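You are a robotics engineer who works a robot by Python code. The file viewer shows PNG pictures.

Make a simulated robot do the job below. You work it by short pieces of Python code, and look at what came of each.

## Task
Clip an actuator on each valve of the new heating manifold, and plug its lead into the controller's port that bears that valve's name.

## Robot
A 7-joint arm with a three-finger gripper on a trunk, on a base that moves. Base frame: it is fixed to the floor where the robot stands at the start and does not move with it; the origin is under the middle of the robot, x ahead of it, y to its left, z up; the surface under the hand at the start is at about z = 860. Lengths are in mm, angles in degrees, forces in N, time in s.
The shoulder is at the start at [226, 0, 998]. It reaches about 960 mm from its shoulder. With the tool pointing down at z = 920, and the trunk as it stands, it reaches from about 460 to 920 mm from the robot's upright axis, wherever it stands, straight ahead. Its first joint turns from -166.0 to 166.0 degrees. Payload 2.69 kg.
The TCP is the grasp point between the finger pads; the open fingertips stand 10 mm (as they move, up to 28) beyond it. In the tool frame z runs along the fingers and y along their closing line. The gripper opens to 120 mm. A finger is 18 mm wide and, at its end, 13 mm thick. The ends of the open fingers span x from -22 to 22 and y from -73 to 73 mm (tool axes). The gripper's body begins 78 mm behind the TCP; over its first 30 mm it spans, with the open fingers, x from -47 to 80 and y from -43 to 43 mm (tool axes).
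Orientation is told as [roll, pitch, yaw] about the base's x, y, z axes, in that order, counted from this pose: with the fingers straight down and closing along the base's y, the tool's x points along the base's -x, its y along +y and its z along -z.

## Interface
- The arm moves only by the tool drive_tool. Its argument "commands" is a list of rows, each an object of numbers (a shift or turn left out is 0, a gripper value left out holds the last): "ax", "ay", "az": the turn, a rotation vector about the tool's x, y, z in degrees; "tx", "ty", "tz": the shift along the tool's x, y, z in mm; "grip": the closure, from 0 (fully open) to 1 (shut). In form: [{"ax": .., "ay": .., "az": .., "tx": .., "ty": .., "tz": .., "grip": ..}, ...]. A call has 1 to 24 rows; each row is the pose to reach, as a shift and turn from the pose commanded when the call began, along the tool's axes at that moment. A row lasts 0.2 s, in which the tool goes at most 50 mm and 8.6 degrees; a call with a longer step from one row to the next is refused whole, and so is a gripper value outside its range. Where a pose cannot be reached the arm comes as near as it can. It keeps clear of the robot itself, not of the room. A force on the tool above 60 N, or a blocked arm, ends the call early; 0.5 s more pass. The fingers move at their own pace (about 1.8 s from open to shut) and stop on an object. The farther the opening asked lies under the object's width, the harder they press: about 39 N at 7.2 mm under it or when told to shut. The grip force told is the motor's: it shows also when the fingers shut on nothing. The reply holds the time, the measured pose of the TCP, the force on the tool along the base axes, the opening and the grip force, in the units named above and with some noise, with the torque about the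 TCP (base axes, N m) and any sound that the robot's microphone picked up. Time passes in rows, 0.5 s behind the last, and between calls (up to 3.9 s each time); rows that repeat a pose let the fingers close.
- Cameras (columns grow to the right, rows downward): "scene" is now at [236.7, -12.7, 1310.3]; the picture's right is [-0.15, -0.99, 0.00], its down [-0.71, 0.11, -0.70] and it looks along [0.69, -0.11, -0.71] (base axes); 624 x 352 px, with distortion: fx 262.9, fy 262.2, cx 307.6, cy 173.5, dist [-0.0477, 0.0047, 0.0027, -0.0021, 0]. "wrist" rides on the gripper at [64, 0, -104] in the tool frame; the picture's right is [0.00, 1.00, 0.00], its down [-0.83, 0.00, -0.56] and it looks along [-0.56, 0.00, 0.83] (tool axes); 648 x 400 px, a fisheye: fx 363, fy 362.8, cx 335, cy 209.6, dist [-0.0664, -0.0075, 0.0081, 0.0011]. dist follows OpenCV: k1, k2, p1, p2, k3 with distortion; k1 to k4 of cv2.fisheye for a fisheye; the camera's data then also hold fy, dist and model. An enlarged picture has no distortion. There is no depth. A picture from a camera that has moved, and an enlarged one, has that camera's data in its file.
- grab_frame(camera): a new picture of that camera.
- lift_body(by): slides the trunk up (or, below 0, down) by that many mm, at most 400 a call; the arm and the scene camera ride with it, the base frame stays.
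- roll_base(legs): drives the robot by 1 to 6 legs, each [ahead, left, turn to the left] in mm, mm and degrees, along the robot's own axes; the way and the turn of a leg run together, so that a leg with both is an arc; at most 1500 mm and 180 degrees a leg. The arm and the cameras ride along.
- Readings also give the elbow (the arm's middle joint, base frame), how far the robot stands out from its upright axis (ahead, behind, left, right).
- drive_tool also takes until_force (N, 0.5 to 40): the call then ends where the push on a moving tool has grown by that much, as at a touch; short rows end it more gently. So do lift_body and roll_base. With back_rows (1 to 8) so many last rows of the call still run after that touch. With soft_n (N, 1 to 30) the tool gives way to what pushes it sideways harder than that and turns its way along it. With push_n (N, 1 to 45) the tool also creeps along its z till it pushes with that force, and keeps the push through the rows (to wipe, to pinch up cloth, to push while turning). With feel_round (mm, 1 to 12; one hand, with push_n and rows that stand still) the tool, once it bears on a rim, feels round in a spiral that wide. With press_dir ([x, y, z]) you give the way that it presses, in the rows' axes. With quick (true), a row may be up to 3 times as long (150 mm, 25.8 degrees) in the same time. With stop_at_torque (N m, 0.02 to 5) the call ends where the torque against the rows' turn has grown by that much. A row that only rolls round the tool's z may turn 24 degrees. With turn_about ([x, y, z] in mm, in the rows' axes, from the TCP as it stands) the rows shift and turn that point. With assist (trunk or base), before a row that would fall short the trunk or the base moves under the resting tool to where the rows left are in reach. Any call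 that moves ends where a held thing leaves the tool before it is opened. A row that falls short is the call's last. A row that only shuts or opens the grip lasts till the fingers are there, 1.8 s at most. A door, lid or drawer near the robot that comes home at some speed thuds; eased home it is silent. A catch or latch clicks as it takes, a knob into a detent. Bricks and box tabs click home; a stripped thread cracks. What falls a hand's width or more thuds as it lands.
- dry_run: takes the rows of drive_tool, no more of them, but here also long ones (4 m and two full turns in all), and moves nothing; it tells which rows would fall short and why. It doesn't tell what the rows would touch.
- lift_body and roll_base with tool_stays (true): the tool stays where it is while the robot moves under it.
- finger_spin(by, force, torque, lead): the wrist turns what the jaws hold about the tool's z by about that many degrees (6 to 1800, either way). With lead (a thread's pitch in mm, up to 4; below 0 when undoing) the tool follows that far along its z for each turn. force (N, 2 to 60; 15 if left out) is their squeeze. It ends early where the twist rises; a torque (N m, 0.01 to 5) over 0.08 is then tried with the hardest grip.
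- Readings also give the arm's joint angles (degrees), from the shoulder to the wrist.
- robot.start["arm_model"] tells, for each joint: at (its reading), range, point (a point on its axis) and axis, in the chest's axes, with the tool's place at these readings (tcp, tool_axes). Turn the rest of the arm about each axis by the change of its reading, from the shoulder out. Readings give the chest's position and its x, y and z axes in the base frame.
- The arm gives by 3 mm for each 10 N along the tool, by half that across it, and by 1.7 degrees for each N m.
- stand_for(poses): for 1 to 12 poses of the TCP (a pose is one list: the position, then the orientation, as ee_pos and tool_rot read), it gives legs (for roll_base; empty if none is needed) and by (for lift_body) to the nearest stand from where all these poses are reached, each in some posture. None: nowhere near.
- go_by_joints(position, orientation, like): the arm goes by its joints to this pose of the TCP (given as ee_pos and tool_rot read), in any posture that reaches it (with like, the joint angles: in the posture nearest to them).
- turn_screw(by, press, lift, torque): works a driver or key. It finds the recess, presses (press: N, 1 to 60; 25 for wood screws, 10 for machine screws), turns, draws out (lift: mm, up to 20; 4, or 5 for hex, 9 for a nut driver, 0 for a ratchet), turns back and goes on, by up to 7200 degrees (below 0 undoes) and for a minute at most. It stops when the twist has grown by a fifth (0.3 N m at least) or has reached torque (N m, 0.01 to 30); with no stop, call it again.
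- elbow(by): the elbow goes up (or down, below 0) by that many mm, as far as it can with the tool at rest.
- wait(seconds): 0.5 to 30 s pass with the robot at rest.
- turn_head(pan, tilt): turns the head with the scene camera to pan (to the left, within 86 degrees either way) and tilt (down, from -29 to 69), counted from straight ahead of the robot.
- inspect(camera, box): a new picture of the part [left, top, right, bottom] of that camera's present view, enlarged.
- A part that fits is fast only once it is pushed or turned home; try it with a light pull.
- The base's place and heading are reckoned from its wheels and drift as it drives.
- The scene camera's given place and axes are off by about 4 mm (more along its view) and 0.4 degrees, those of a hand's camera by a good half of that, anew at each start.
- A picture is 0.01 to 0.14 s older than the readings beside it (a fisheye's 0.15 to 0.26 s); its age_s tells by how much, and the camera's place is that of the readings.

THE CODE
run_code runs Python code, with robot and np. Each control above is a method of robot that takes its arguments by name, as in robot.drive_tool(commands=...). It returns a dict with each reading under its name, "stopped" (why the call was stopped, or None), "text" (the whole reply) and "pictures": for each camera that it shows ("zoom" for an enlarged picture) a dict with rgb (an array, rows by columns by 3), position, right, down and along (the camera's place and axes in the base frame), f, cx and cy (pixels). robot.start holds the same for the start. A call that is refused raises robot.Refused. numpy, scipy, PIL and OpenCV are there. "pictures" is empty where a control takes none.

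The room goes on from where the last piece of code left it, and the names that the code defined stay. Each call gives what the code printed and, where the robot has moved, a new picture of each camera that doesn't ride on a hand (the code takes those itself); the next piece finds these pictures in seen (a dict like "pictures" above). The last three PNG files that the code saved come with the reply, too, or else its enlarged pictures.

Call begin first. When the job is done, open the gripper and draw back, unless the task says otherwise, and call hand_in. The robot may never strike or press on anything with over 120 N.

Request:
begin()

```text
The code runs in /workdir/runs/start0.
time_s: 0.0
ee_pos: [575.0, 2.9, 1000.2]
tool_rot: [0.0, 0.0, 0.1]
ft_force: [0.5, 0.5, 0.3]
moment: [-0.04, 0.03, 0.0]
gripper_width: 120.3
finger_force: 0.1
joint angles: [-64.2, 105.0, 58.7, 120.0, 60.2, 107.8, 115.2]
elbow: [404.5, 297.1, 1111.5]
trunk travel left (down, up): [-575.0, 38.0]
robot x, y, heading: [4.7, 0.8, -0.2]
stands out: [622.0, 306.0, 361.0, 306.0]
chest position: [126.5, -0.1, 998.6]
chest axes: [[1.0, 0.0, 0.0], [0.0, 1.0, 0.0], [0.0, 0.0, 1.0]]
head pan, tilt: [-8.9, 45.6]
at 0 s; pictures: scene
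```

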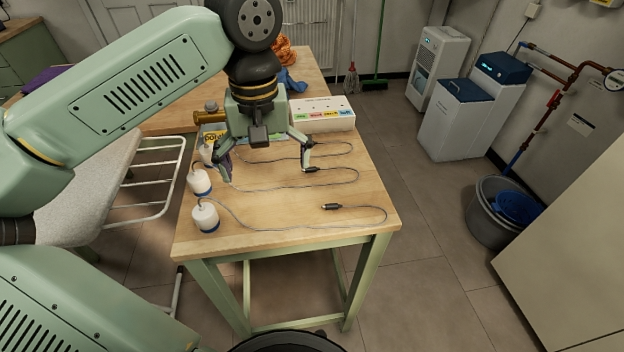

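```python
from PIL import Image
import cv2
print(robot.start.keys())
print(robot.start['arm_model'])
r=robot.grab_frame(camera='wrist')
p=r['pictures']['wrist']
print({k:v for k,v in p.items() if k!='rgb'})
Image.fromarray(p['rgb']).resize((1296,800),Image.LANCZOS).save('w.png')
r=robot.inspect(camera='scene',box=[160,70,410,270])
p=r['pictures']['zoom']
print({k:v for k,v in p.items() if k!='rgb'},p['rgb'].shape)
Image.fromarray(p['rgb']).save('z.png')
```

```text
dict_keys(['stopped', 'text', 'time_s', 'ee_pos', 'tool_rot', 'ft_force', 'moment', 'gripper_width', 'finger_force', 'joint angles', 'elbow', 'trunk travel left (down, up)', 'robot x, y, heading', 'stands out', 'chest position', 'chest axes', 'head pan, tilt', 'pictures', 'arm_model'])
{'at': [-64.19, 104.96, 58.73, 119.96, 60.15, 107.76, 115.24], 'range': [[-164.0, 164.0], [-66.0, 124.0], [-147.0, 147.0], [2.0, 147.0], [-164.0, 164.0], [-115.0, 115.0], [-172.0, 172.0]], 'point': [[100.0, 0.0, 100.0], [100.0, 0.0, 0.0], [145.4, 93.9, 27.9], [276.5, 295.7, 110.7], [348.7, 214.4, 162.6], [448.1, 3.6, 237.4], [448.1, 3.5, 167.4]], 'axis': [[0.0, 0.0, -1.0], [0.9002, -0.4354, 0.0], [0.4206, 0.8697, 0.2582], [0.5634, -0.0273, -0.8258], [0.4061, -0.8613, 0.3055], [0.9045, 0.4265, 0.0002], [0.0004, -0.0003, -1.0]], 'slides': [False, False, False, False, False, False, False], 'tcp': [448.2, 3.5, 2.0], 'tool_axes': [[-1.0, -0.0001, -0.0004], [-0.0001, 1.0, -0.0003], [0.0004, -0.0003, -1.0]]}
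{'position': array([ 511.2,    1.6, 1104.5]), 'right': array([-4.e-03,  1.e+00,  1.e-04]), 'down': array([0.8315, 0.0033, 0.5556]), 'along': array([ 0.5556,  0.0023, -0.8315]), 'f': 363.0, 'cx': 335.0, 'cy': 209.6, 'fy': 362.8, 'dist': array([-0.0664, -0.0075,  0.0081,  0.0011]), 'model': 'fisheye', 'age_s': 0.247}
{'position': array([ 236.7,  -12.7, 1310.3]), 'right': array([-0.1544, -0.988 ,  0.    ]), 'down': array([-0.7059,  0.1103, -0.6996]), 'along': array([ 0.6913, -0.1081, -0.7145]), 'f': 449.9, 'cx': 351.3, 'cy': 182.2, 'age_s': 0.026} (350, 624, 3)
at 0 s; pictures: w.png, z.png
```

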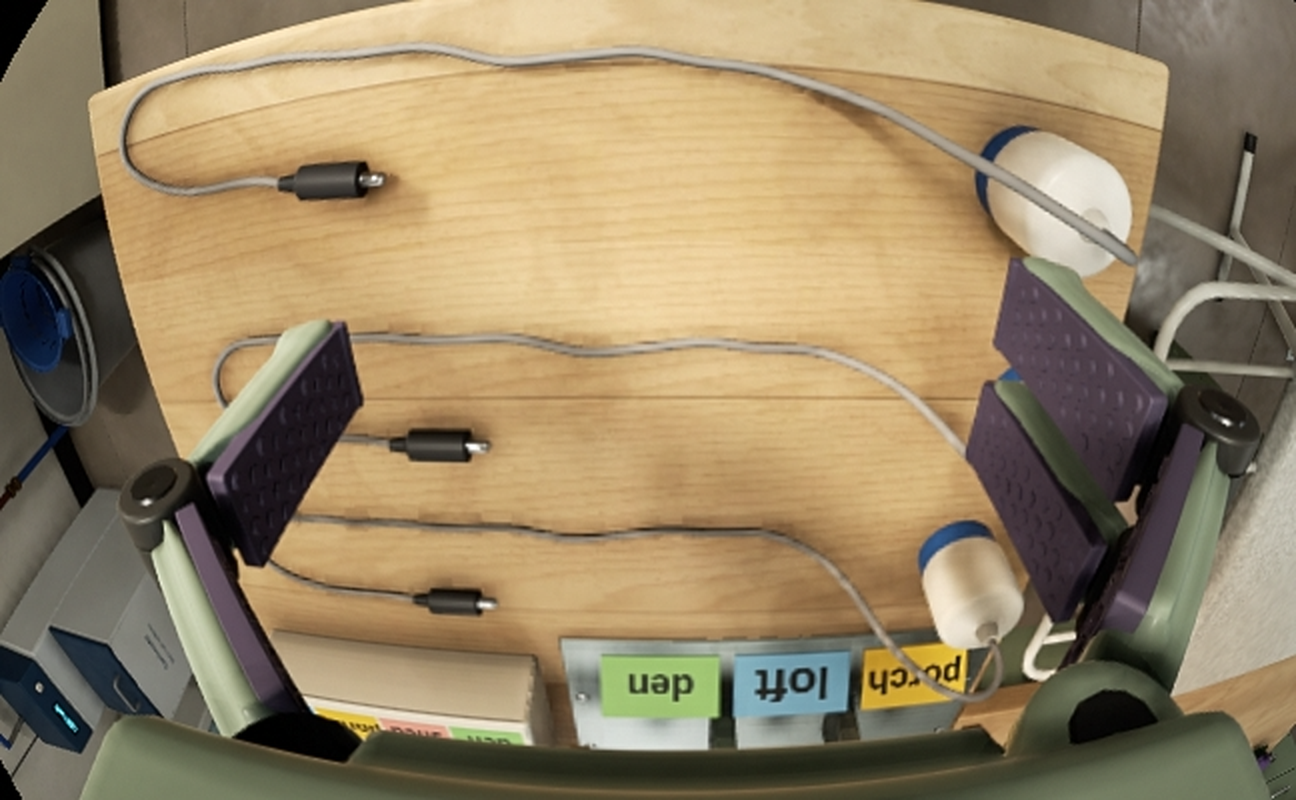

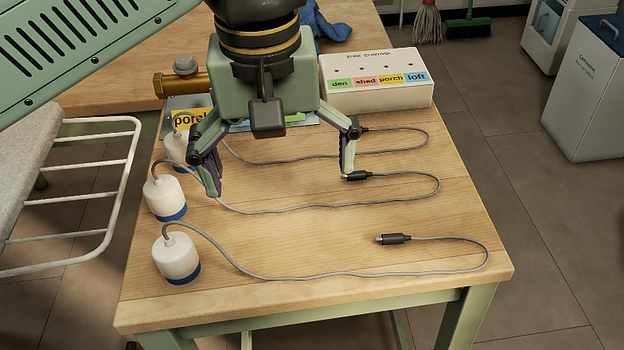

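```python
from scipy.spatial.transform import Rotation as Rot
R0=np.diag([-1.,1,-1])
def rpy2R(r): return Rot.from_euler('xyz',r,degrees=True).as_matrix()@R0
def R2rpy(R): return Rot.from_matrix(R@R0.T).as_euler('xyz',degrees=True)
class S: pass
S.p=np.array(robot.start['ee_pos'],float); S.R=rpy2R(robot.start['tool_rot']); S.last=robot.start; S.grip=0
def show(r,full=False):
    if full: print(r['text']); return
    print('pos',r['ee_pos'],'rot',r['tool_rot'],'F',r['ft_force'],'M',r['moment'],'w',r['gripper_width'],'ff',r['finger_force'],'stop',r['stopped'])
    known=('time_s','ee_pos','tool_rot','ft_force','moment','gripper_width','finger_force','joint angles','elbow','trunk travel','robot x','stands out','chest','head pan')
    for l in r['text'].split('\n'):
        if l.strip() and not l.startswith(known): print('   >>',l)
def rows_to(p0,Ra,p1,Rb,step=40,astep=8,nmin=1):
    d=Ra.T@(np.array(p1,float)-p0); rv=Rot.from_matrix(Ra.T@Rb).as_rotvec(degrees=True)
    n=int(max(nmin,np.ceil(np.linalg.norm(d)/step),np.ceil(np.linalg.norm(rv)/astep)))
    return [dict(tx=d[0]*k/n,ty=d[1]*k/n,tz=d[2]*k/n,ax=rv[0]*k/n,ay=rv[1]*k/n,az=rv[2]*k/n) for k in range(1,n+1)]
def sync(r):
    S.p=np.array(r['ee_pos'],float); S.R=rpy2R(r['tool_rot']); S.last=r
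def move(p=None,rot=None,step=40,astep=8,hold=1,grip=None,quiet=False,**kw):
    p1=S.p.copy() if p is None else np.array(p,float)
    Rb=S.R.copy() if rot is None else (np.array(rot) if np.shape(rot)==(3,3) else rpy2R(rot))
    while True:
        rows=rows_to(S.p,S.R,p1,Rb,step,astep)
        part=len(rows)>24-hold
        if part: rows=rows[:22]
        else: rows=rows+[dict(rows[-1]) for _ in range(hold)]
        if grip is not None:
            for q in rows: q['grip']=grip
        rows=[{k:float(v) for k,v in q.items()} for q in rows]
        r=robot.drive_tool(commands=rows,**kw); S.last=r
        q=rows[-1]
        pn=S.p+S.R@np.array([q['tx'],q['ty'],q['tz']]); Rn=S.R@Rot.from_rotvec([q['ax'],q['ay'],q['az']],degrees=True).as_matrix()
        if r['stopped'] or np.linalg.norm(pn-np.array(r['ee_pos']))>15:
            sync(r); break
        S.p=pn; S.R=Rn
        if not part: break
    if not quiet: show(r)
    return r
def ray(pic,u,v):
    f=pic['f']; fy=pic.get('fy',f)
    K=np.array([[f,0,pic['cx']],[0,fy,pic['cy']],[0,0,1.]])
    pt=np.array([[[u,v]]],float)
    if pic.get('model')=='fisheye': x,y=cv2.fisheye.undistortPoints(pt,K,np.array(pic['dist'],float))[0,0]
    elif 'dist' in pic: x,y=cv2.undistortPoints(pt,K,np.array(pic['dist'],float))[0,0]
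    else: x,y=(u-pic['cx'])/f,(v-pic['cy'])/fy
    d=np.array(pic['right'])*x+np.array(pic['down'])*y+np.array(pic['along'])
    return np.array(pic['position'],float),d/np.linalg.norm(d)
def onz(pic,u,v,z):
    o,d=ray(pic,u,v); return o+d*(z-o[2])/d[2]
def proj(pic,P):
    P=np.atleast_2d(np.array(P,float))-pic['position']
    C=np.stack([P@pic['right'],P@pic['down'],P@pic['along']],1)
    f=pic['f']; fy=pic.get('fy',f)
    K=np.array([[f,0,pic['cx']],[0,fy,pic['cy']],[0,0,1.]])
    if pic.get('model')=='fisheye': return cv2.fisheye.projectPoints(C[:,None,:],np.zeros(3),np.zeros(3),K,np.array(pic['dist'],float))[0][:,0]
    return cv2.projectPoints(C,np.zeros(3),np.zeros(3),K,np.array(pic.get('dist',np.zeros(5)),float))[0][:,0]
def tri(obs):
    A=np.zeros((3,3));b=np.zeros(3);rs=[ray(*o) for o in obs]
    for o,d in rs:
        M=np.eye(3)-np.outer(d,d);A+=M;b+=M@o
    P=np.linalg.solve(A,b)
    return P,[round(float(np.linalg.norm(np.cross(P-o,d))),2) for o,d in rs]
PICS={}
def snap(cam,name,scale=2):
    p=robot.grab_frame(camera=cam)['pictures'][cam]; PICS[name]=p
    im=Image.fromarray(p['rgb']); im.resize((im.width*scale,im.height*scale),Image.LANCZOS).save(name+'.png'); return p
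def zoom(cam,box,name,scale=2):
    p=robot.inspect(camera=cam,box=[int(b) for b in box])['pictures']['zoom']; PICS[name]=p
    im=Image.fromarray(p['rgb']); im.resize((im.width*scale,im.height*scale),Image.LANCZOS).save(name+'.png'); return p
def px(u,v,s=2): return ((u+.5)/s-.5,(v+.5)/s-.5)
np.set_printoptions(precision=1,suppress=True)
PICS['w0']=robot.grab_frame(camera='wrist')['pictures']['wrist']
PICS['s0']=robot.start['pictures']['scene']
zoom('scene',[170,130,400,260],'z0')
move([720,0,1090],[0,0,0])
snap('wrist','w1')
zoom('scene',[190,85,370,185],'z1')
```

```text
pos [717.9, 0.8, 1089.8] rot [-0.2, 0.3, 0.0] F [0.0, 0.5, 0.3] M [-0.02, 0.0, 0.0] w 120.3 ff 0.0 stop None
   >> joints allow a turn about the tool's z of: [30.0, -310.0]
at 2 s; pictures: scene, z0.png, w1.png, z1.png
```

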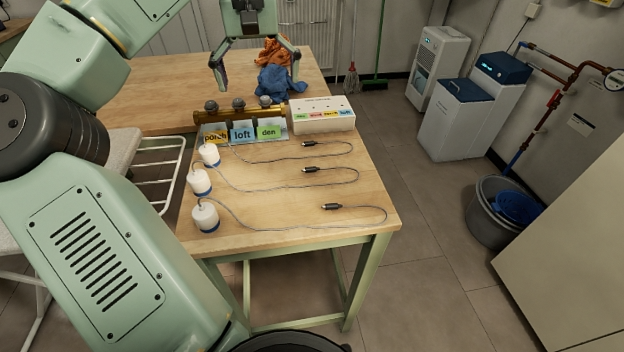

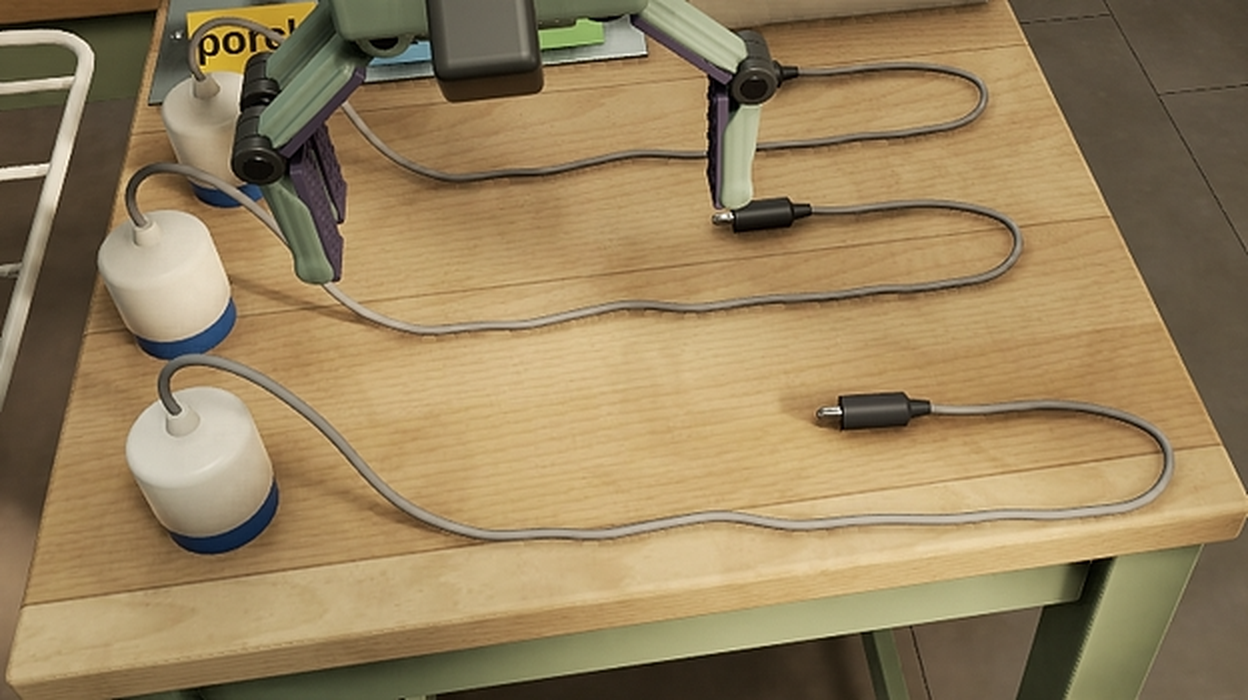

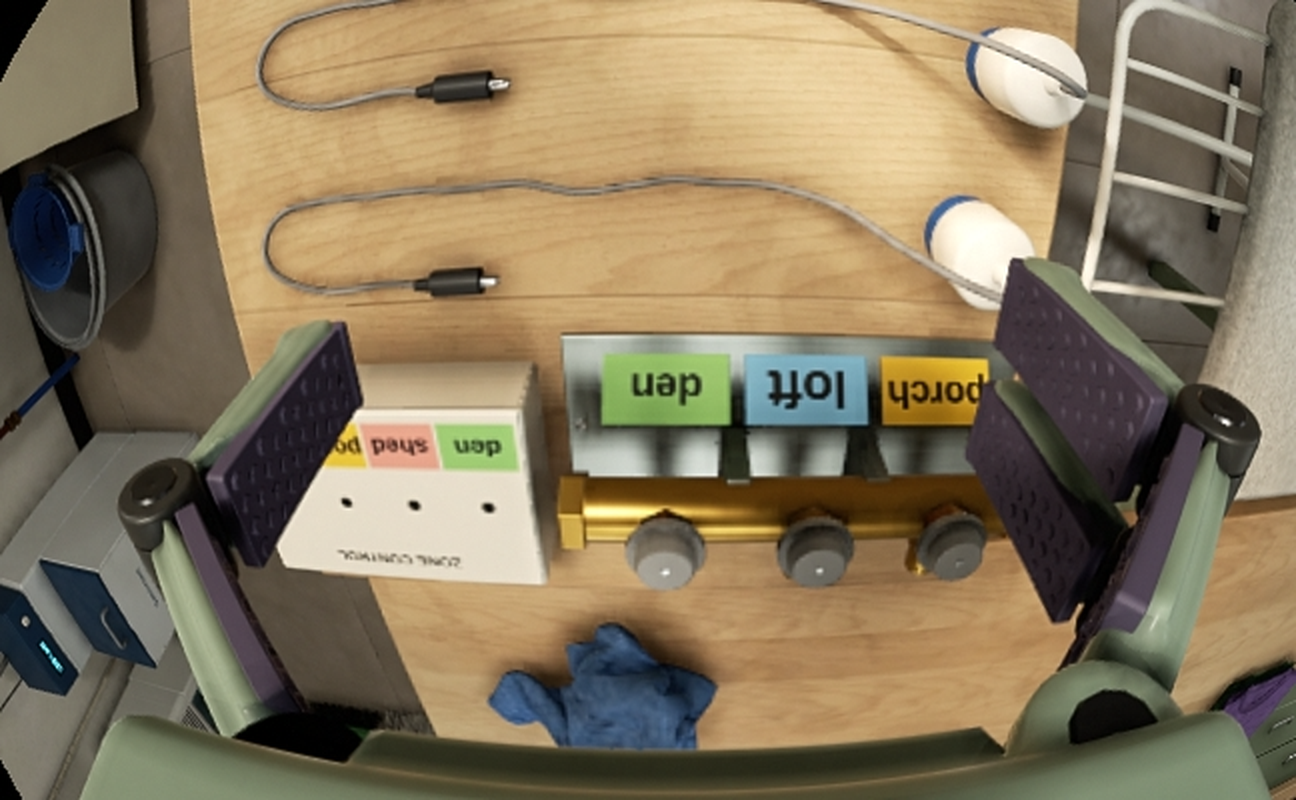

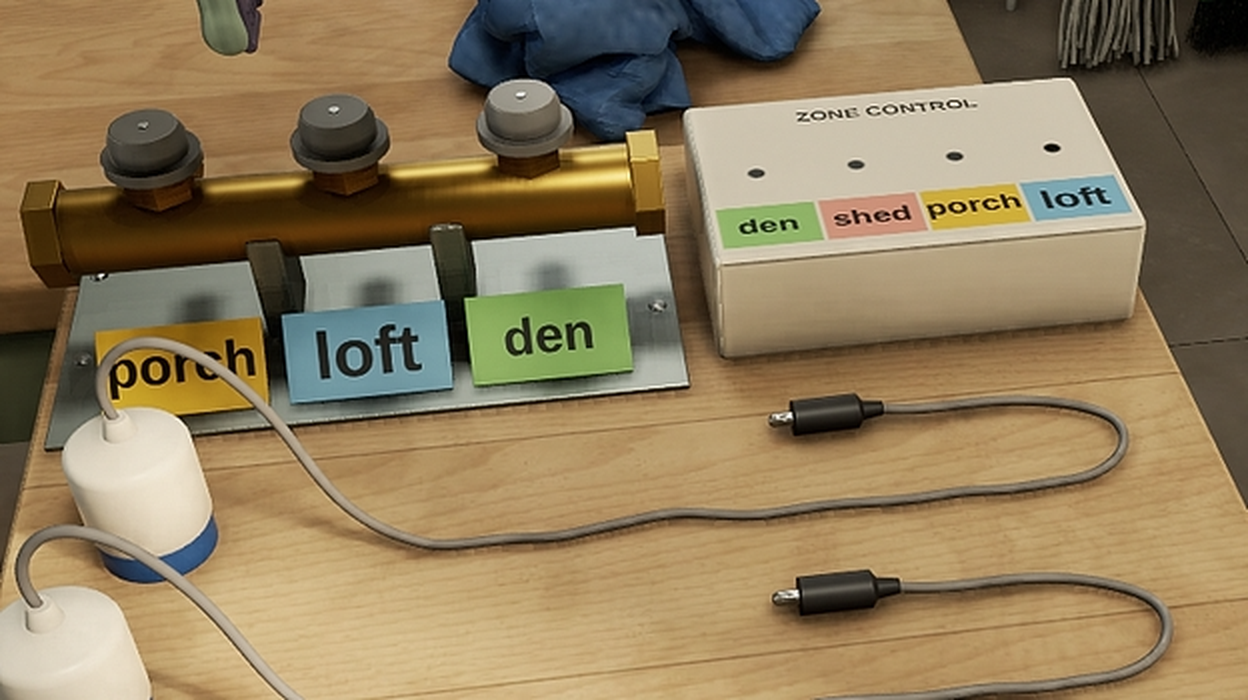

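```python
w1=PICS['w1'];z1=PICS['z1'];z0=PICS['z0'];w0=PICS['w0']
for n,a,b in [('vden',(665,572),(520,95)),('vloft',(820,571),(333,110)),('vporch',(957,560),(142,124)),('pden',(488,507),(756,173)),('pshed',(414,505),(856,164)),('pporch',(346,502),(955,156)),('tipC',(498,282),(769,420)),('tipB',(510,85),(773,598)),('plate',(562,335),(689,386))]:
    print(n,tri([(w1,*px(*a)),(z1,*px(*b))]))
print('tipB',tri([(w1,*px(510,85)),(w0,*px(490,446))]),'tipC',tri([(w1,*px(498,282)),(w0,*px(497,603))]))
for n,a in [('Atop',(182,412)),('Btop',(145,226)),('Ctop',(207,80))]: print(n,onz(z0,*px(*a),925))
for n,a in [('Atip',(817,415)),('Atail',(930,408)),('tbl',(8,680)),('tbr',(1246,500))]: print(n,onz(z0,*px(*a),865))
zoom('scene',[200,135,290,185],'z2')
zoom('scene',[290,130,360,170],'z3')
zoom('scene',[220,90,290,130],'z4')
```

```text
vden (array([922.3,   0.9, 931.4]), [3.01, 3.01])
vloft (array([926.2,  80.3, 928.6]), [0.15, 0.15])
vporch (array([914.6, 154.2, 936. ]), [0.65, 0.65])
pden (array([907.1, -95.6, 897. ]), [4.69, 4.69])
pshed (array([ 903.9, -138.3,  900.2]), [5.09, 5.09])
pporch (array([ 901.3, -180.6,  902.5]), [5.44, 5.44])
tipC (array([793.7, -84.9, 853.7]), [4.41, 4.41])
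tipB (array([690.4, -71.7, 856.2]), [3.79, 3.79])
plate (array([829.7, -55.4, 845.5]), [3.41, 3.41])
tipB (array([690.8, -75.5, 856.6]), [0.11, 0.11]) tipC (array([793.9, -88.7, 855.8]), [0.08, 0.08])
Atop [555.5 133.8 925. ]
Btop [650.8 159.3 925. ]
Ctop [739.1 145.5 925. ]
Atip [564.7 -92.7 865. ]
Atail [ 561.2 -137.8  865. ]
tbl [497.  200.9 865. ]
tbr [ 500.6 -244.9  865. ]
at 2 s; pictures: z2.png, z3.png, z4.png
```

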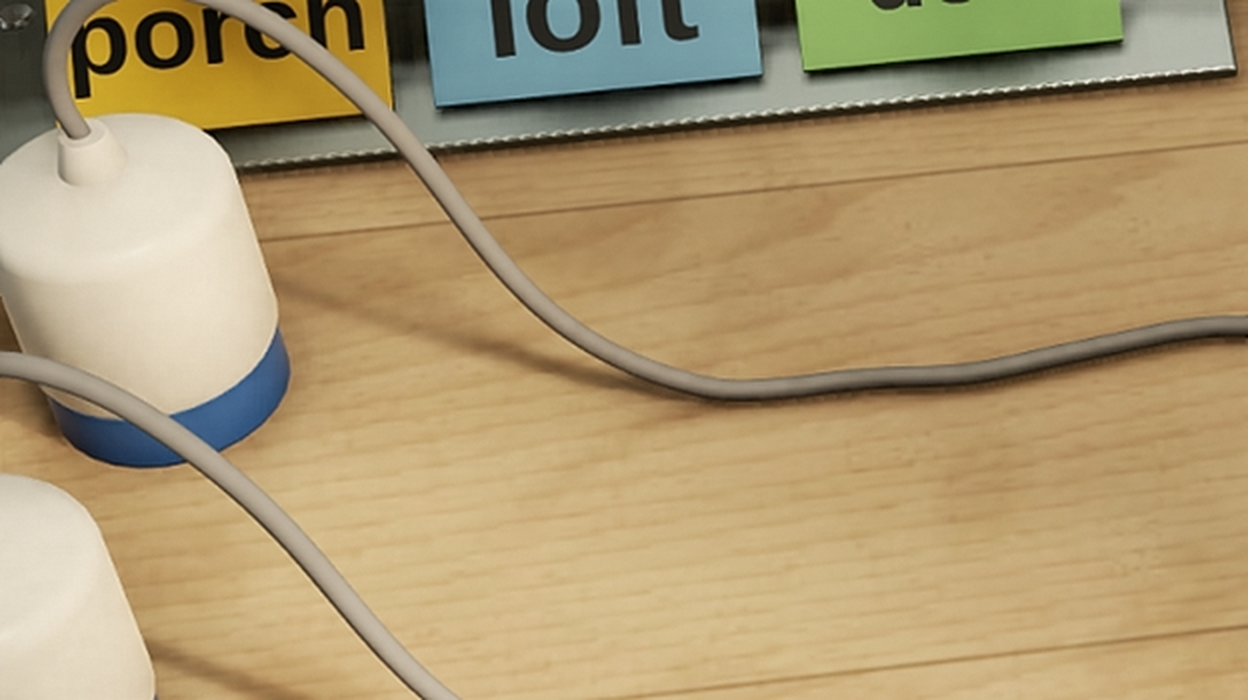

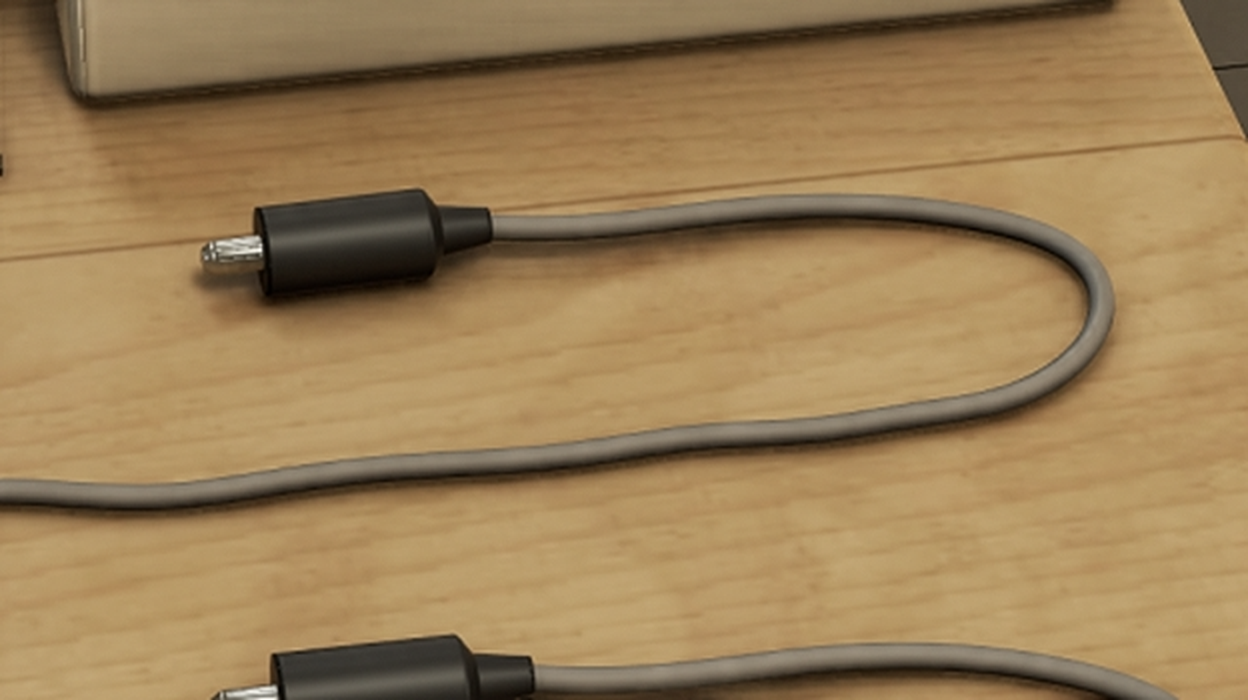

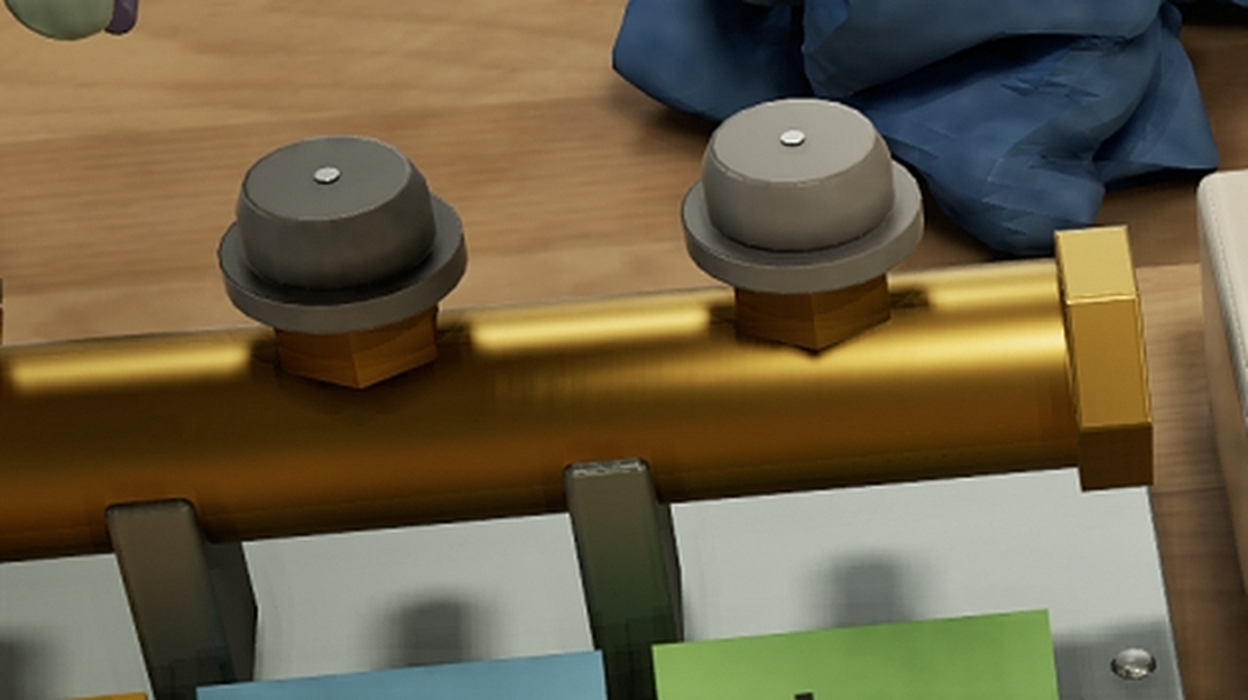

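```python
r=robot.roll_base(legs=[[80,0,0]]); show(r,True); sync(r)
move([850,-60,1060],[0,0,0],hold=3); snap('wrist','c0')
move([850,70,1060],[0,0,0],hold=3); snap('wrist','c1')
move([880,-40,1060],[0,0,90],hold=3); snap('wrist','c2')
print(S.last['text'])
```

```text
time_s: 2.9
ee_pos: [799.3, 1.0, 1089.5]
tool_rot: [0.0, 0.0, 0.0]
ft_force: [-0.9, -0.2, -0.2]
moment: [0.0, 0.04, 0.01]
gripper_width: 120.3
finger_force: 0.0
joint angles: [-47.0, 116.1, 67.9, 81.9, 65.0, 113.3, 134.6]
elbow: [546.6, 208.4, 1167.5]
trunk travel left (down, up): [-575.0, 38.0]
robot x, y, heading: [80.4, -1.8, -0.1]
stands out: [769.0, 306.0, 306.0, 306.0]
chest position: [206.5, -0.7, 998.3]
chest axes: [[1.0, 0.0005, -0.0004], [-0.0005, 1.0, 0.0], [0.0004, 0.0, 1.0]]
head pan, tilt: [-8.9, 45.6]
pos [848.5, -61.0, 1057.2] rot [0.0, 0.0, 0.0] F [-0.3, 0.1, 0.2] M [-0.01, -0.01, 0.01] w 120.3 ff 0.1 stop None
   >> mean force: [0.63, 0.01, 0.1]
   >> joints allow a turn about the tool's z of: [40.0, -310.0]
pos [849.8, 70.3, 1056.9] rot [-0.1, 0.0, 0.0] F [-0.1, 0.1, 0.0] M [0.02, 0.02, -0.01] w 120.3 ff 0.1 stop None
   >> mean force: [-0.12, 0.38, 0.52]
   >> joints allow a turn about the tool's z of: [20.0, -320.0]
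pos [880.3, -38.4, 1060.6] rot [-0.1, 0.2, 90.0] F [0.0, -0.3, -0.5] M [-0.02, 0.01, 0.01] w 120.3 ff 0.0 stop None
   >> mean force: [-0.01, -0.52, 0.41]
   >> joints allow a turn about the tool's z of: [120.0, -220.0]
time_s: 8.7
ee_pos: [880.3, -38.4, 1060.6]
tool_rot: [-0.1, 0.2, 90.0]
ft_force: [0.0, -0.3, -0.5]
mean force: [-0.01, -0.52, 0.41]
moment: [-0.02, 0.01, 0.01]
gripper_width: 120.3
finger_force: 0.0
joint angles: [-33.0, 120.1, 85.5, 64.6, 63.7, 106.0, 53.4]
elbow: [586.9, 139.7, 1181.3]
joints allow a turn about the tool's z of: [120.0, -220.0]
trunk travel left (down, up): [-575.0, 38.0]
robot x, y, heading: [80.8, -1.8, -0.1]
stands out: [880.0, 306.0, 306.0, 306.0]
chest position: [206.6, -0.7, 998.6]
chest axes: [[1.0, 0.0005, 0.0], [-0.0005, 1.0, 0.0], [0.0, 0.0, 1.0]]
head pan, tilt: [-8.9, 45.6]
at 9 s; pictures: scene, c0.png, c1.png, c2.png
```

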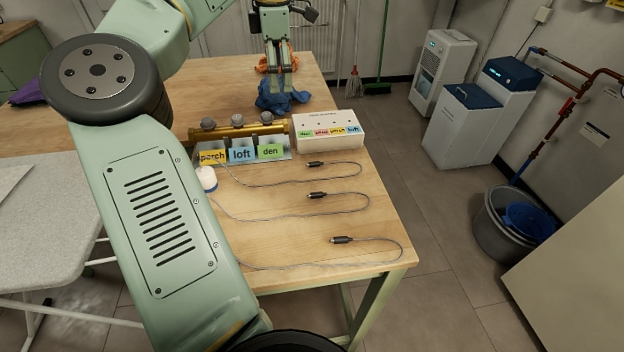

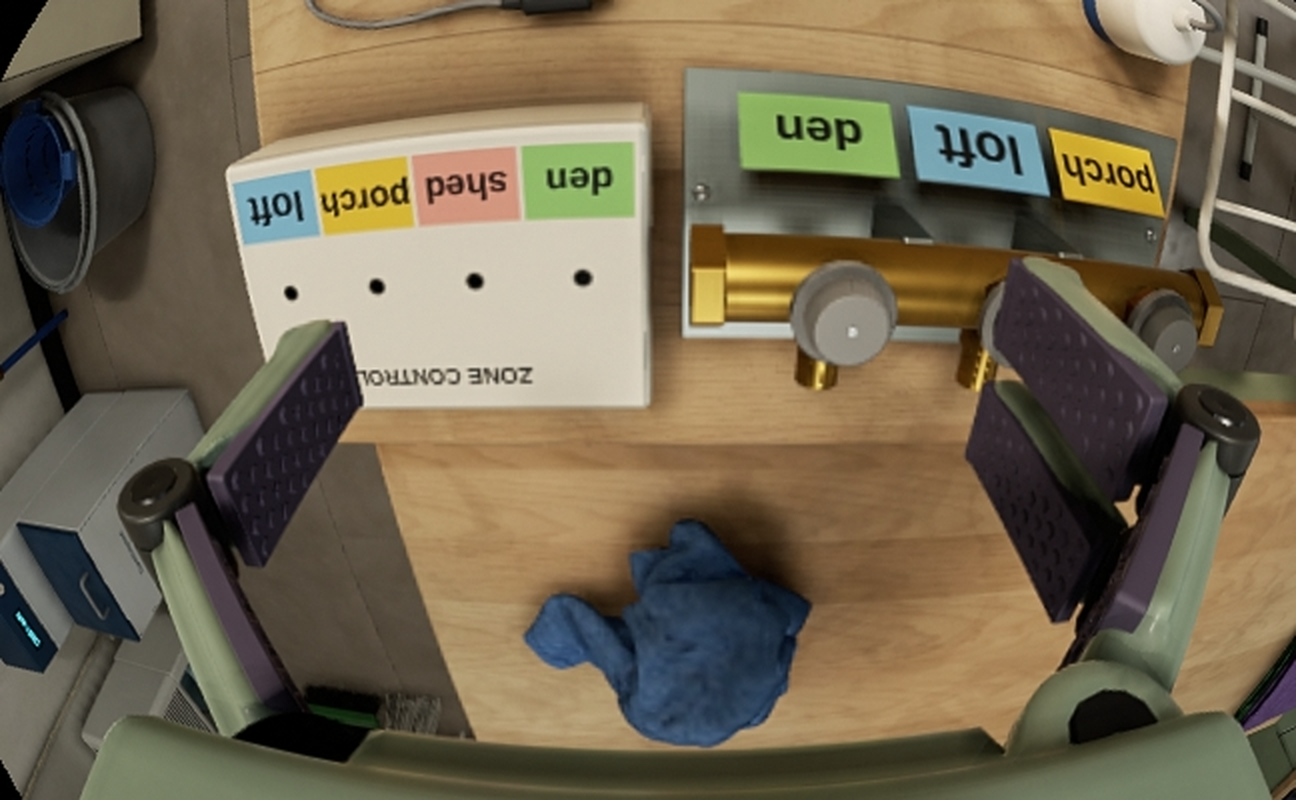

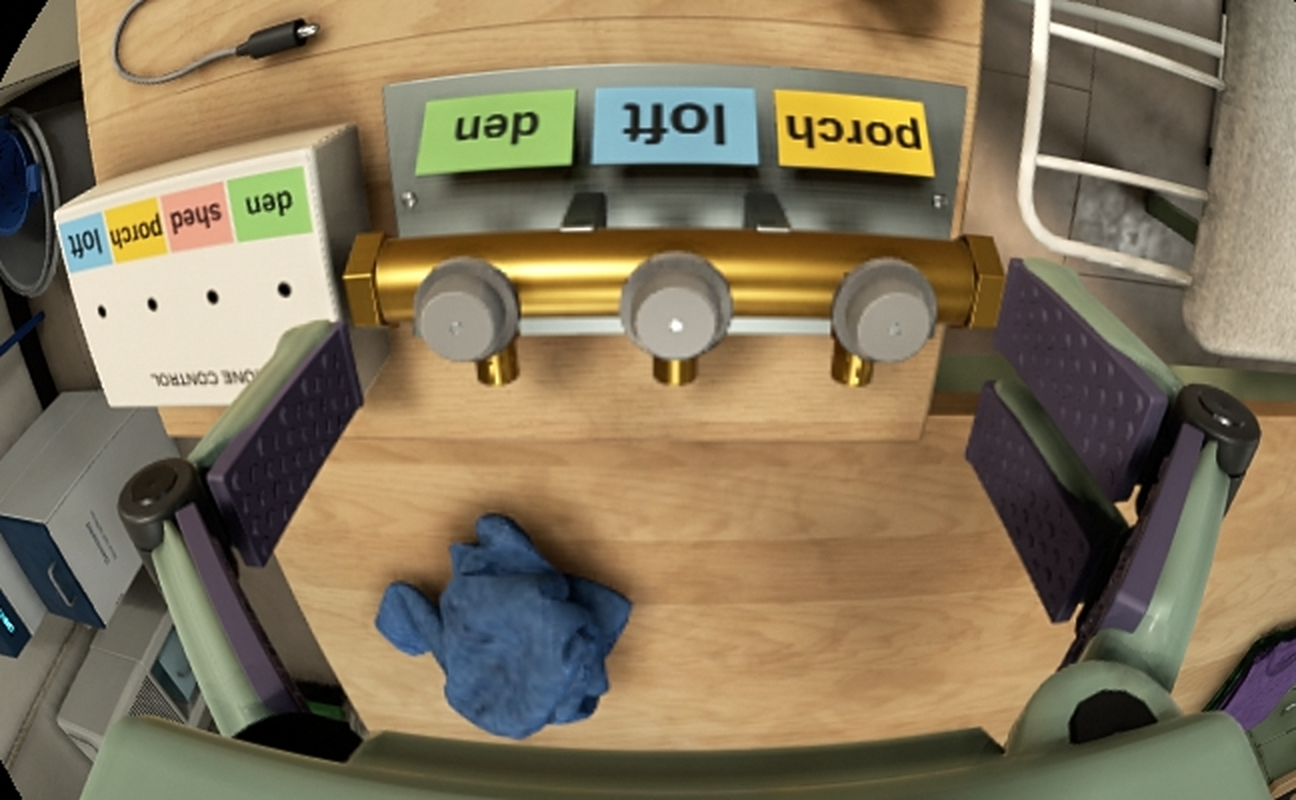

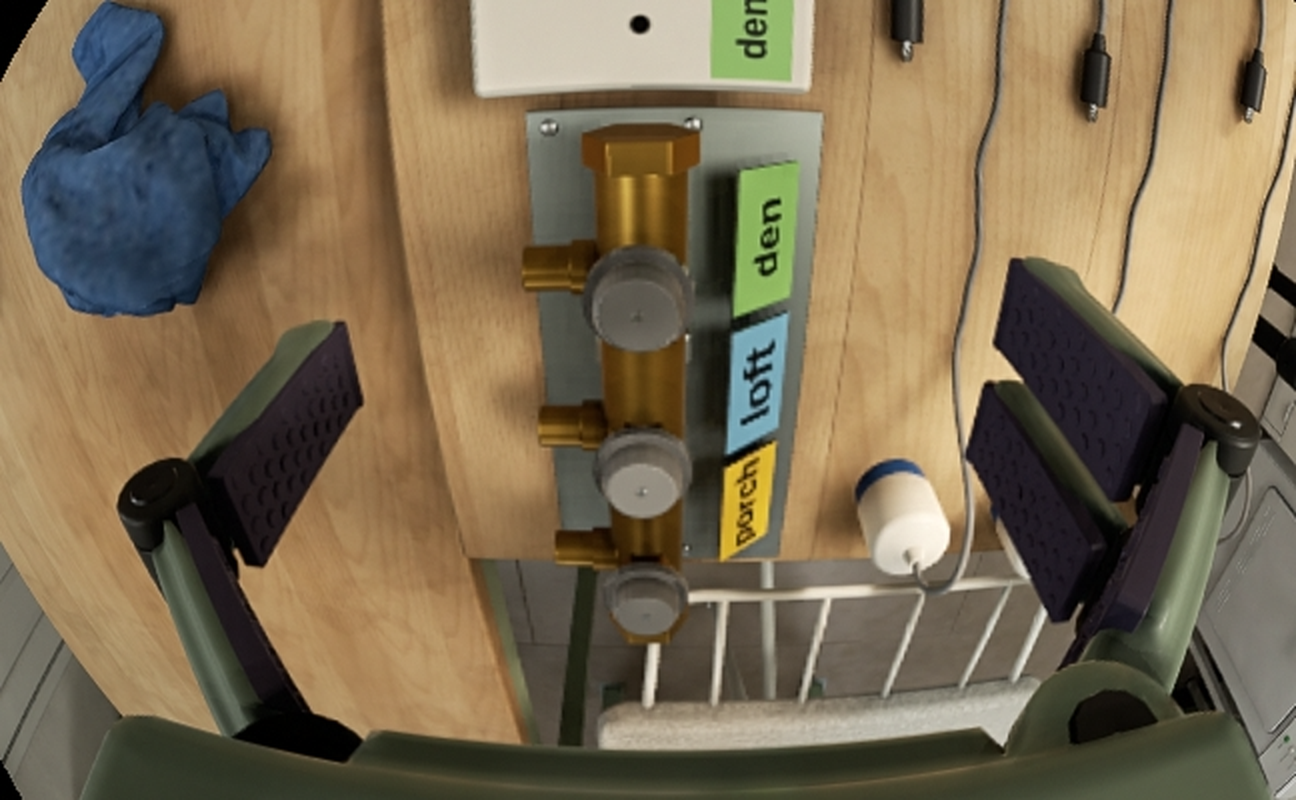

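```python
def settle(p,rot,tol=0.8,n=2,**kw):
    r=move(p,rot,hold=2,quiet=True,**kw)
    for i in range(n):
        if r['stopped']: break
        sync(r)
        if np.linalg.norm(S.p-np.array(p))<tol: break
        r=move(p,rot,hold=2,quiet=True)
    show(r); return r
settle([880,-200,1030],[0,0,90]); snap('wrist','c3')
settle([900,-70,1040],[0,0,180]); snap('wrist','c4')
settle([880,40,1020],[0,0,180]); snap('wrist','c5')
```

```text
pos [879.5, -200.8, 1029.7] rot [0.0, 0.2, 90.4] F [0.4, -0.5, 0.1] M [0.01, 0.02, 0.03] w 120.3 ff 0.1 stop None
   >> mean force: [-0.01, 0.05, 0.5]
   >> joints allow a turn about the tool's z of: [130.0, -210.0]
pos [899.6, -68.9, 1040.5] rot [0.2, -0.1, 179.7] F [0.8, 0.1, -0.3] M [-0.03, -0.01, 0.0] w 120.3 ff 0.0 stop None
   >> mean force: [-0.31, -0.03, -0.12]
   >> joints allow a turn about the tool's z of: [210.0, -130.0]
pos [879.6, 39.1, 1019.3] rot [0.1, 0.0, -179.8] F [0.3, 0.7, 0.0] M [0.0, 0.02, -0.01] w 120.3 ff 0.0 stop None
   >> mean force: [0.11, 0.48, 0.08]
   >> joints allow a turn about the tool's z of: [200.0, -140.0]
at 19 s; pictures: scene, c3.png, c4.png, c5.png
```

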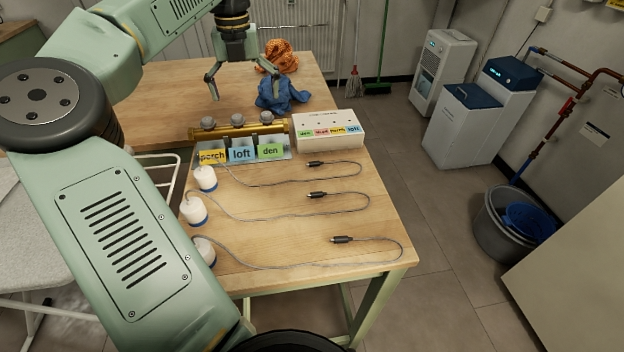

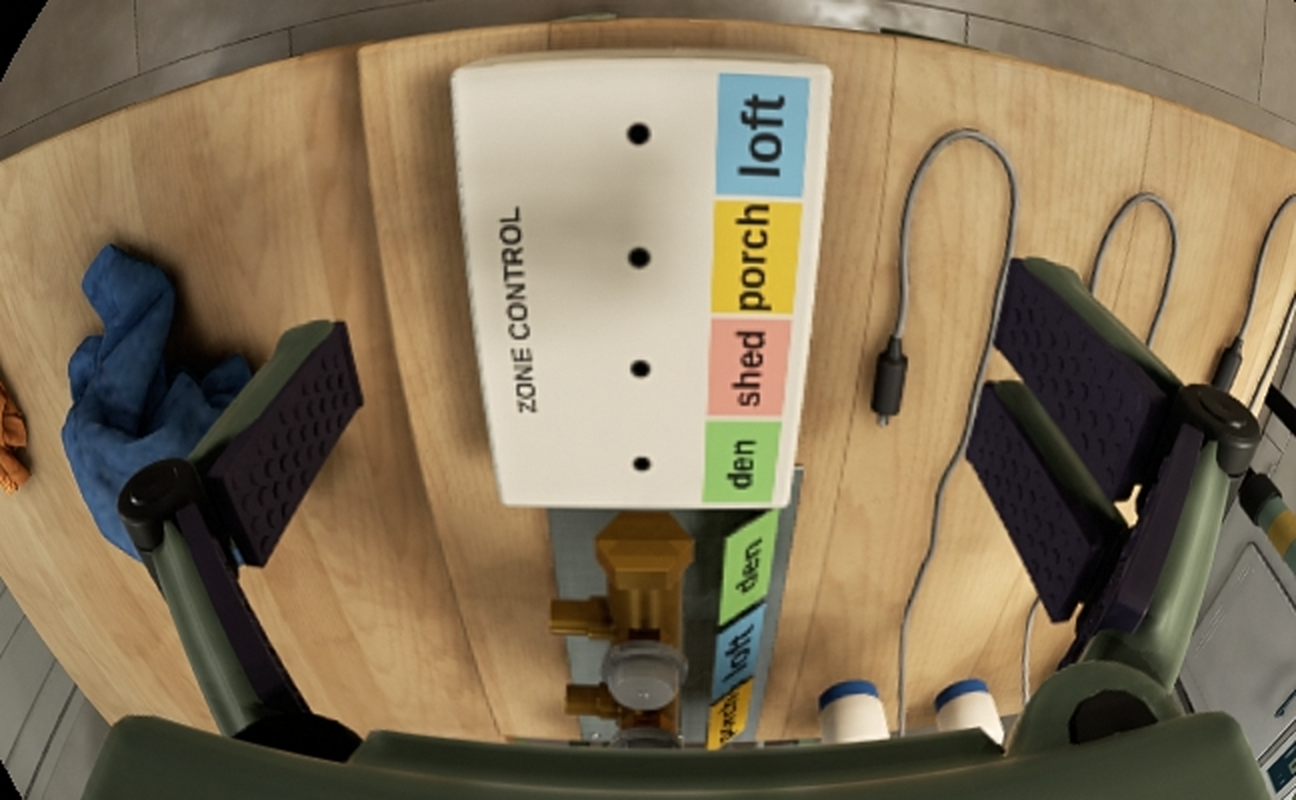

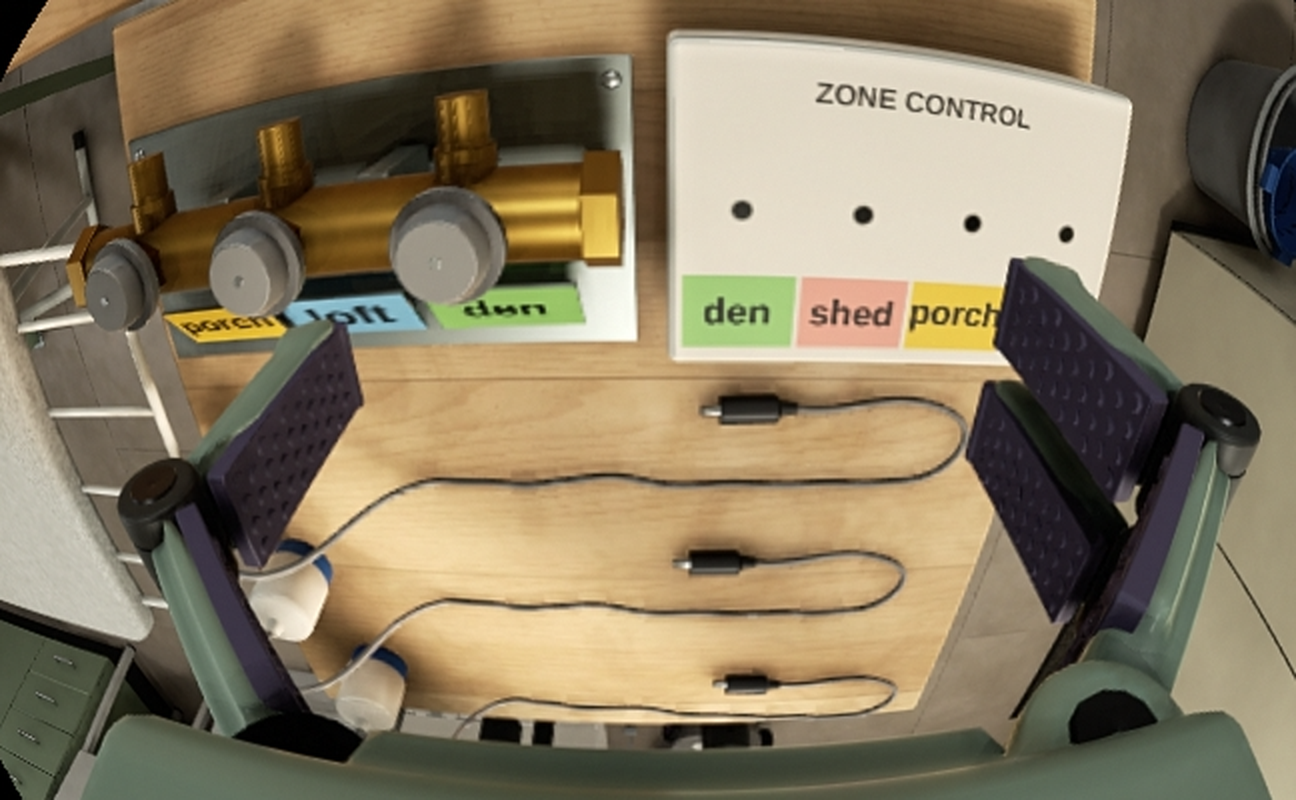

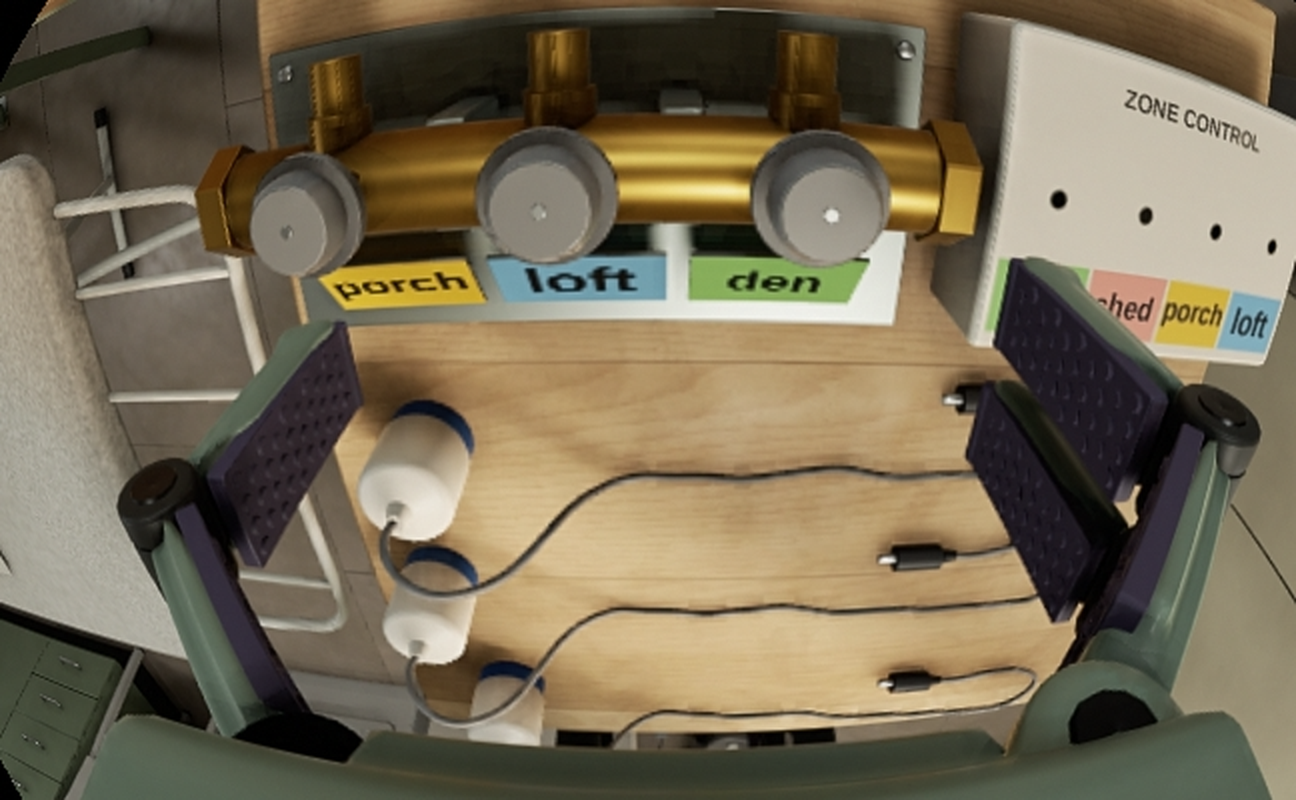

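```python
from scipy.optimize import least_squares
OBS={
'c0':dict(pden=(583,278),pshed=(475,281),pporch=(377,287),ploft=(291,293),vden=(852,331.5),vporch=(1175,349),s1=(701,191),s2=(1150,236)),
'c1':dict(pden=(285,289),pshed=(212,297),pporch=(152,304),ploft=(102,311),vden=(455.5,328),vloft=(676,325),vporch=(895,329),s1=(408,200),s2=(940,201),tipC=(319,30)),
'c2':dict(pden=(640,24),vden=(637,316),vloft=(642,492),vporch=(646,614),s1=(693,123),s3=(549,127),tipC=(906,59),tipB=(1092,121),tipA=(1249,122)),
'c3':dict(pden=(642,464),pshed=(640,369),pporch=(639,258),ploft=(638,133),vden=(644,693),tipC=(884,426)),
'c4':dict(pden=(742,210),pshed=(863,215),pporch=(972,223),ploft=(1066,234),vden=(436,264),vloft=(238,281),vporch=(105,301),s3=(611,79),tipC=(700,411),tipB=(673,564),tipA=(713,684)),
'c5':dict(pden=(1059,200),pshed=(1146,215),pporch=(1216,232),ploft=(1272,247),vden=(831,215),vloft=(539,212),vporch=(287,232),s3=(905,49),tipC=(943,400),tipB=(877,560),tipA=(878,684)),
}
def dark(pic,u,v,rad=8):
    g=pic['rgb'].astype(float).mean(2); u0,v0=int(round(u)),int(round(v))
    w=g[v0-rad:v0+rad+1,u0-rad:u0+rad+1]; bg=np.median(w); m=np.clip((bg-w)/(bg-w.min())-0.2,0,.5)
    yy,xx=np.mgrid[v0-rad:v0+rad+1,u0-rad:u0+rad+1]
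    return (m*xx).sum()/m.sum(),(m*yy).sum()/m.sum()
O=[]
for c,d in OBS.items():
    for n,uv in d.items():
        uv=px(*uv)
        if n[0]=='p': uv=dark(PICS[c],*uv)
        O.append((c,n,np.array(uv)))
names=sorted({o[1] for o in O}); cams=list(OBS)
def corr(pic,x):
    q=dict(pic); M=np.stack([pic['right'],pic['down'],pic['along']],1)
    q['position']=np.array(pic['position'])+M@x[:3]
    M=M@Rot.from_rotvec(x[3:6],degrees=True).as_matrix(); q['right'],q['down'],q['along']=M.T
    return q
P0={n:tri([(PICS[c],*uv) for c,m,uv in O if m==n])[0] for n in names}
def res(x):
    he=x[:6]; P=x[6:6+3*len(names)].reshape(-1,3); D=x[6+3*len(names):].reshape(-1,6); out=[]
    pc={c:corr(corr(PICS[c],he),D[i]) for i,c in enumerate(cams)}
    for c,n,uv in O: out+=list((proj(pc[c],P[names.index(n)])[0]-uv)/(0.3 if n[0]=='p' else 0.5 if n[0]=='v' else 1))
    out+=list(he/np.array([2.5,2.5,2.5,.3,.3,.3]))+list((D/np.array([.4,.4,.4,.1,.1,.1])).ravel())
    return np.array(out)
x0=np.r_[np.zeros(6),np.concatenate([P0[n] for n in names]),np.zeros(6*len(cams))]
s=least_squares(res,x0); HE=s.x[:6]
np.set_printoptions(precision=2,suppress=True)
print('HE',HE,'rms',np.sqrt(np.mean(s.fun**2)))
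PT={n:s.x[6+3*i:9+3*i] for i,n in enumerate(names)}
for n in names: print(n,PT[n],P0[n])
print(s.x[6+3*len(names):].reshape(-1,6))
```

```text
HE [-0.43  0.9   0.6  -0.17  0.16 -0.08] rms 0.4581542668462162
pden [890.53 -93.37 911.74] [890.7  -94.36 908.85]
ploft [ 891.29 -219.42  911.98] [ 891.25 -221.2   909.09]
pporch [ 891.06 -177.41  911.89] [ 891.12 -178.73  909.13]
pshed [ 890.8  -135.41  911.81] [ 890.97 -136.34  909.1 ]
s1 [870.18 -47.88 864.  ] [869.74 -49.09 858.36]
s2 [868.79 188.29 865.14] [868.61 190.59 861.17]
s3 [930.42 -47.08 863.54] [931.51 -48.04 858.46]
tipA [567.49 -98.65 868.59] [561.62 -99.53 862.3 ]
tipB [683.09 -71.77 868.38] [679.64 -72.44 862.55]
tipC [782.43 -83.54 869.48] [781.78 -84.04 866.14]
vden [889.89  -1.41 955.45] [890.25  -1.42 952.93]
vloft [889.63  70.69 955.73] [890.11  71.65 952.29]
vporch [889.16 142.9  955.3 ] [889.81 145.17 951.65]
[[ 0.18 -0.17  0.47  0.02  0.06 -0.01]
 [-0.31 -0.02 -0.11  0.03 -0.12 -0.03]
 [-0.19  0.21  0.23 -0.12 -0.04 -0.09]
 [ 0.34 -0.24 -0.02  0.06  0.06  0.06]
 [ 0.14 -0.2  -0.27  0.04  0.05  0.05]
 [-0.17  0.45 -0.28 -0.05  0.01  0.01]]
at 19 s; pictures: none, as the robot has not moved
```

```python
_snap=snap; _zoom=zoom
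def snap(cam,name,scale=2):
    p=_snap(cam,name,scale)
    if cam=='wrist': p=corr(p,HE)
    p['tp']=np.array(S.last['ee_pos'],float); p['tR']=rpy2R(S.last['tool_rot']); PICS[name]=p; return p
def zoom(cam,box,name,scale=2):
    p=_zoom(cam,box,name,scale)
    if cam=='wrist': p=corr(p,HE)
    p['tp']=np.array(S.last['ee_pos'],float); p['tR']=rpy2R(S.last['tool_rot']); PICS[name]=p; return p
for c in cams: PICS[c+'c']=corr(PICS[c],HE)
settle([730,150,1030],[0,0,180]); snap('wrist','a0')
settle([690,70,1000],[0,0,90]); snap('wrist','a1')
settle([770,-110,930],[0,0,90]); snap('wrist','a2')
```

```text
pos [730.3, 150.4, 1030.4] rot [0.0, -0.1, -179.7] F [-0.1, 0.4, 0.1] M [0.0, -0.01, 0.03] w 120.3 ff 0.0 stop None
   >> mean force: [0.15, 0.01, -0.07]
   >> joints allow a turn about the tool's z of: [210.0, 0.0]
pos [690.1, 68.9, 1000.1] rot [0.0, 0.0, 89.9] F [0.0, 0.1, 0.0] M [-0.01, -0.04, 0.0] w 120.3 ff 0.0 stop None
   >> mean force: [0.14, 0.17, -0.26]
   >> joints allow a turn about the tool's z of: [130.0, -40.0]
pos [771.7, -109.7, 929.2] rot [-0.1, -0.1, 90.0] F [1.0, -0.3, -0.4] M [0.0, -0.04, 0.02] w 120.3 ff 0.2 stop None
   >> mean force: [0.01, 0.17, 0.38]
   >> joints allow a turn about the tool's z of: [150.0, -200.0]
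at 30 s; pictures: scene, a0.png, a1.png, a2.png
```

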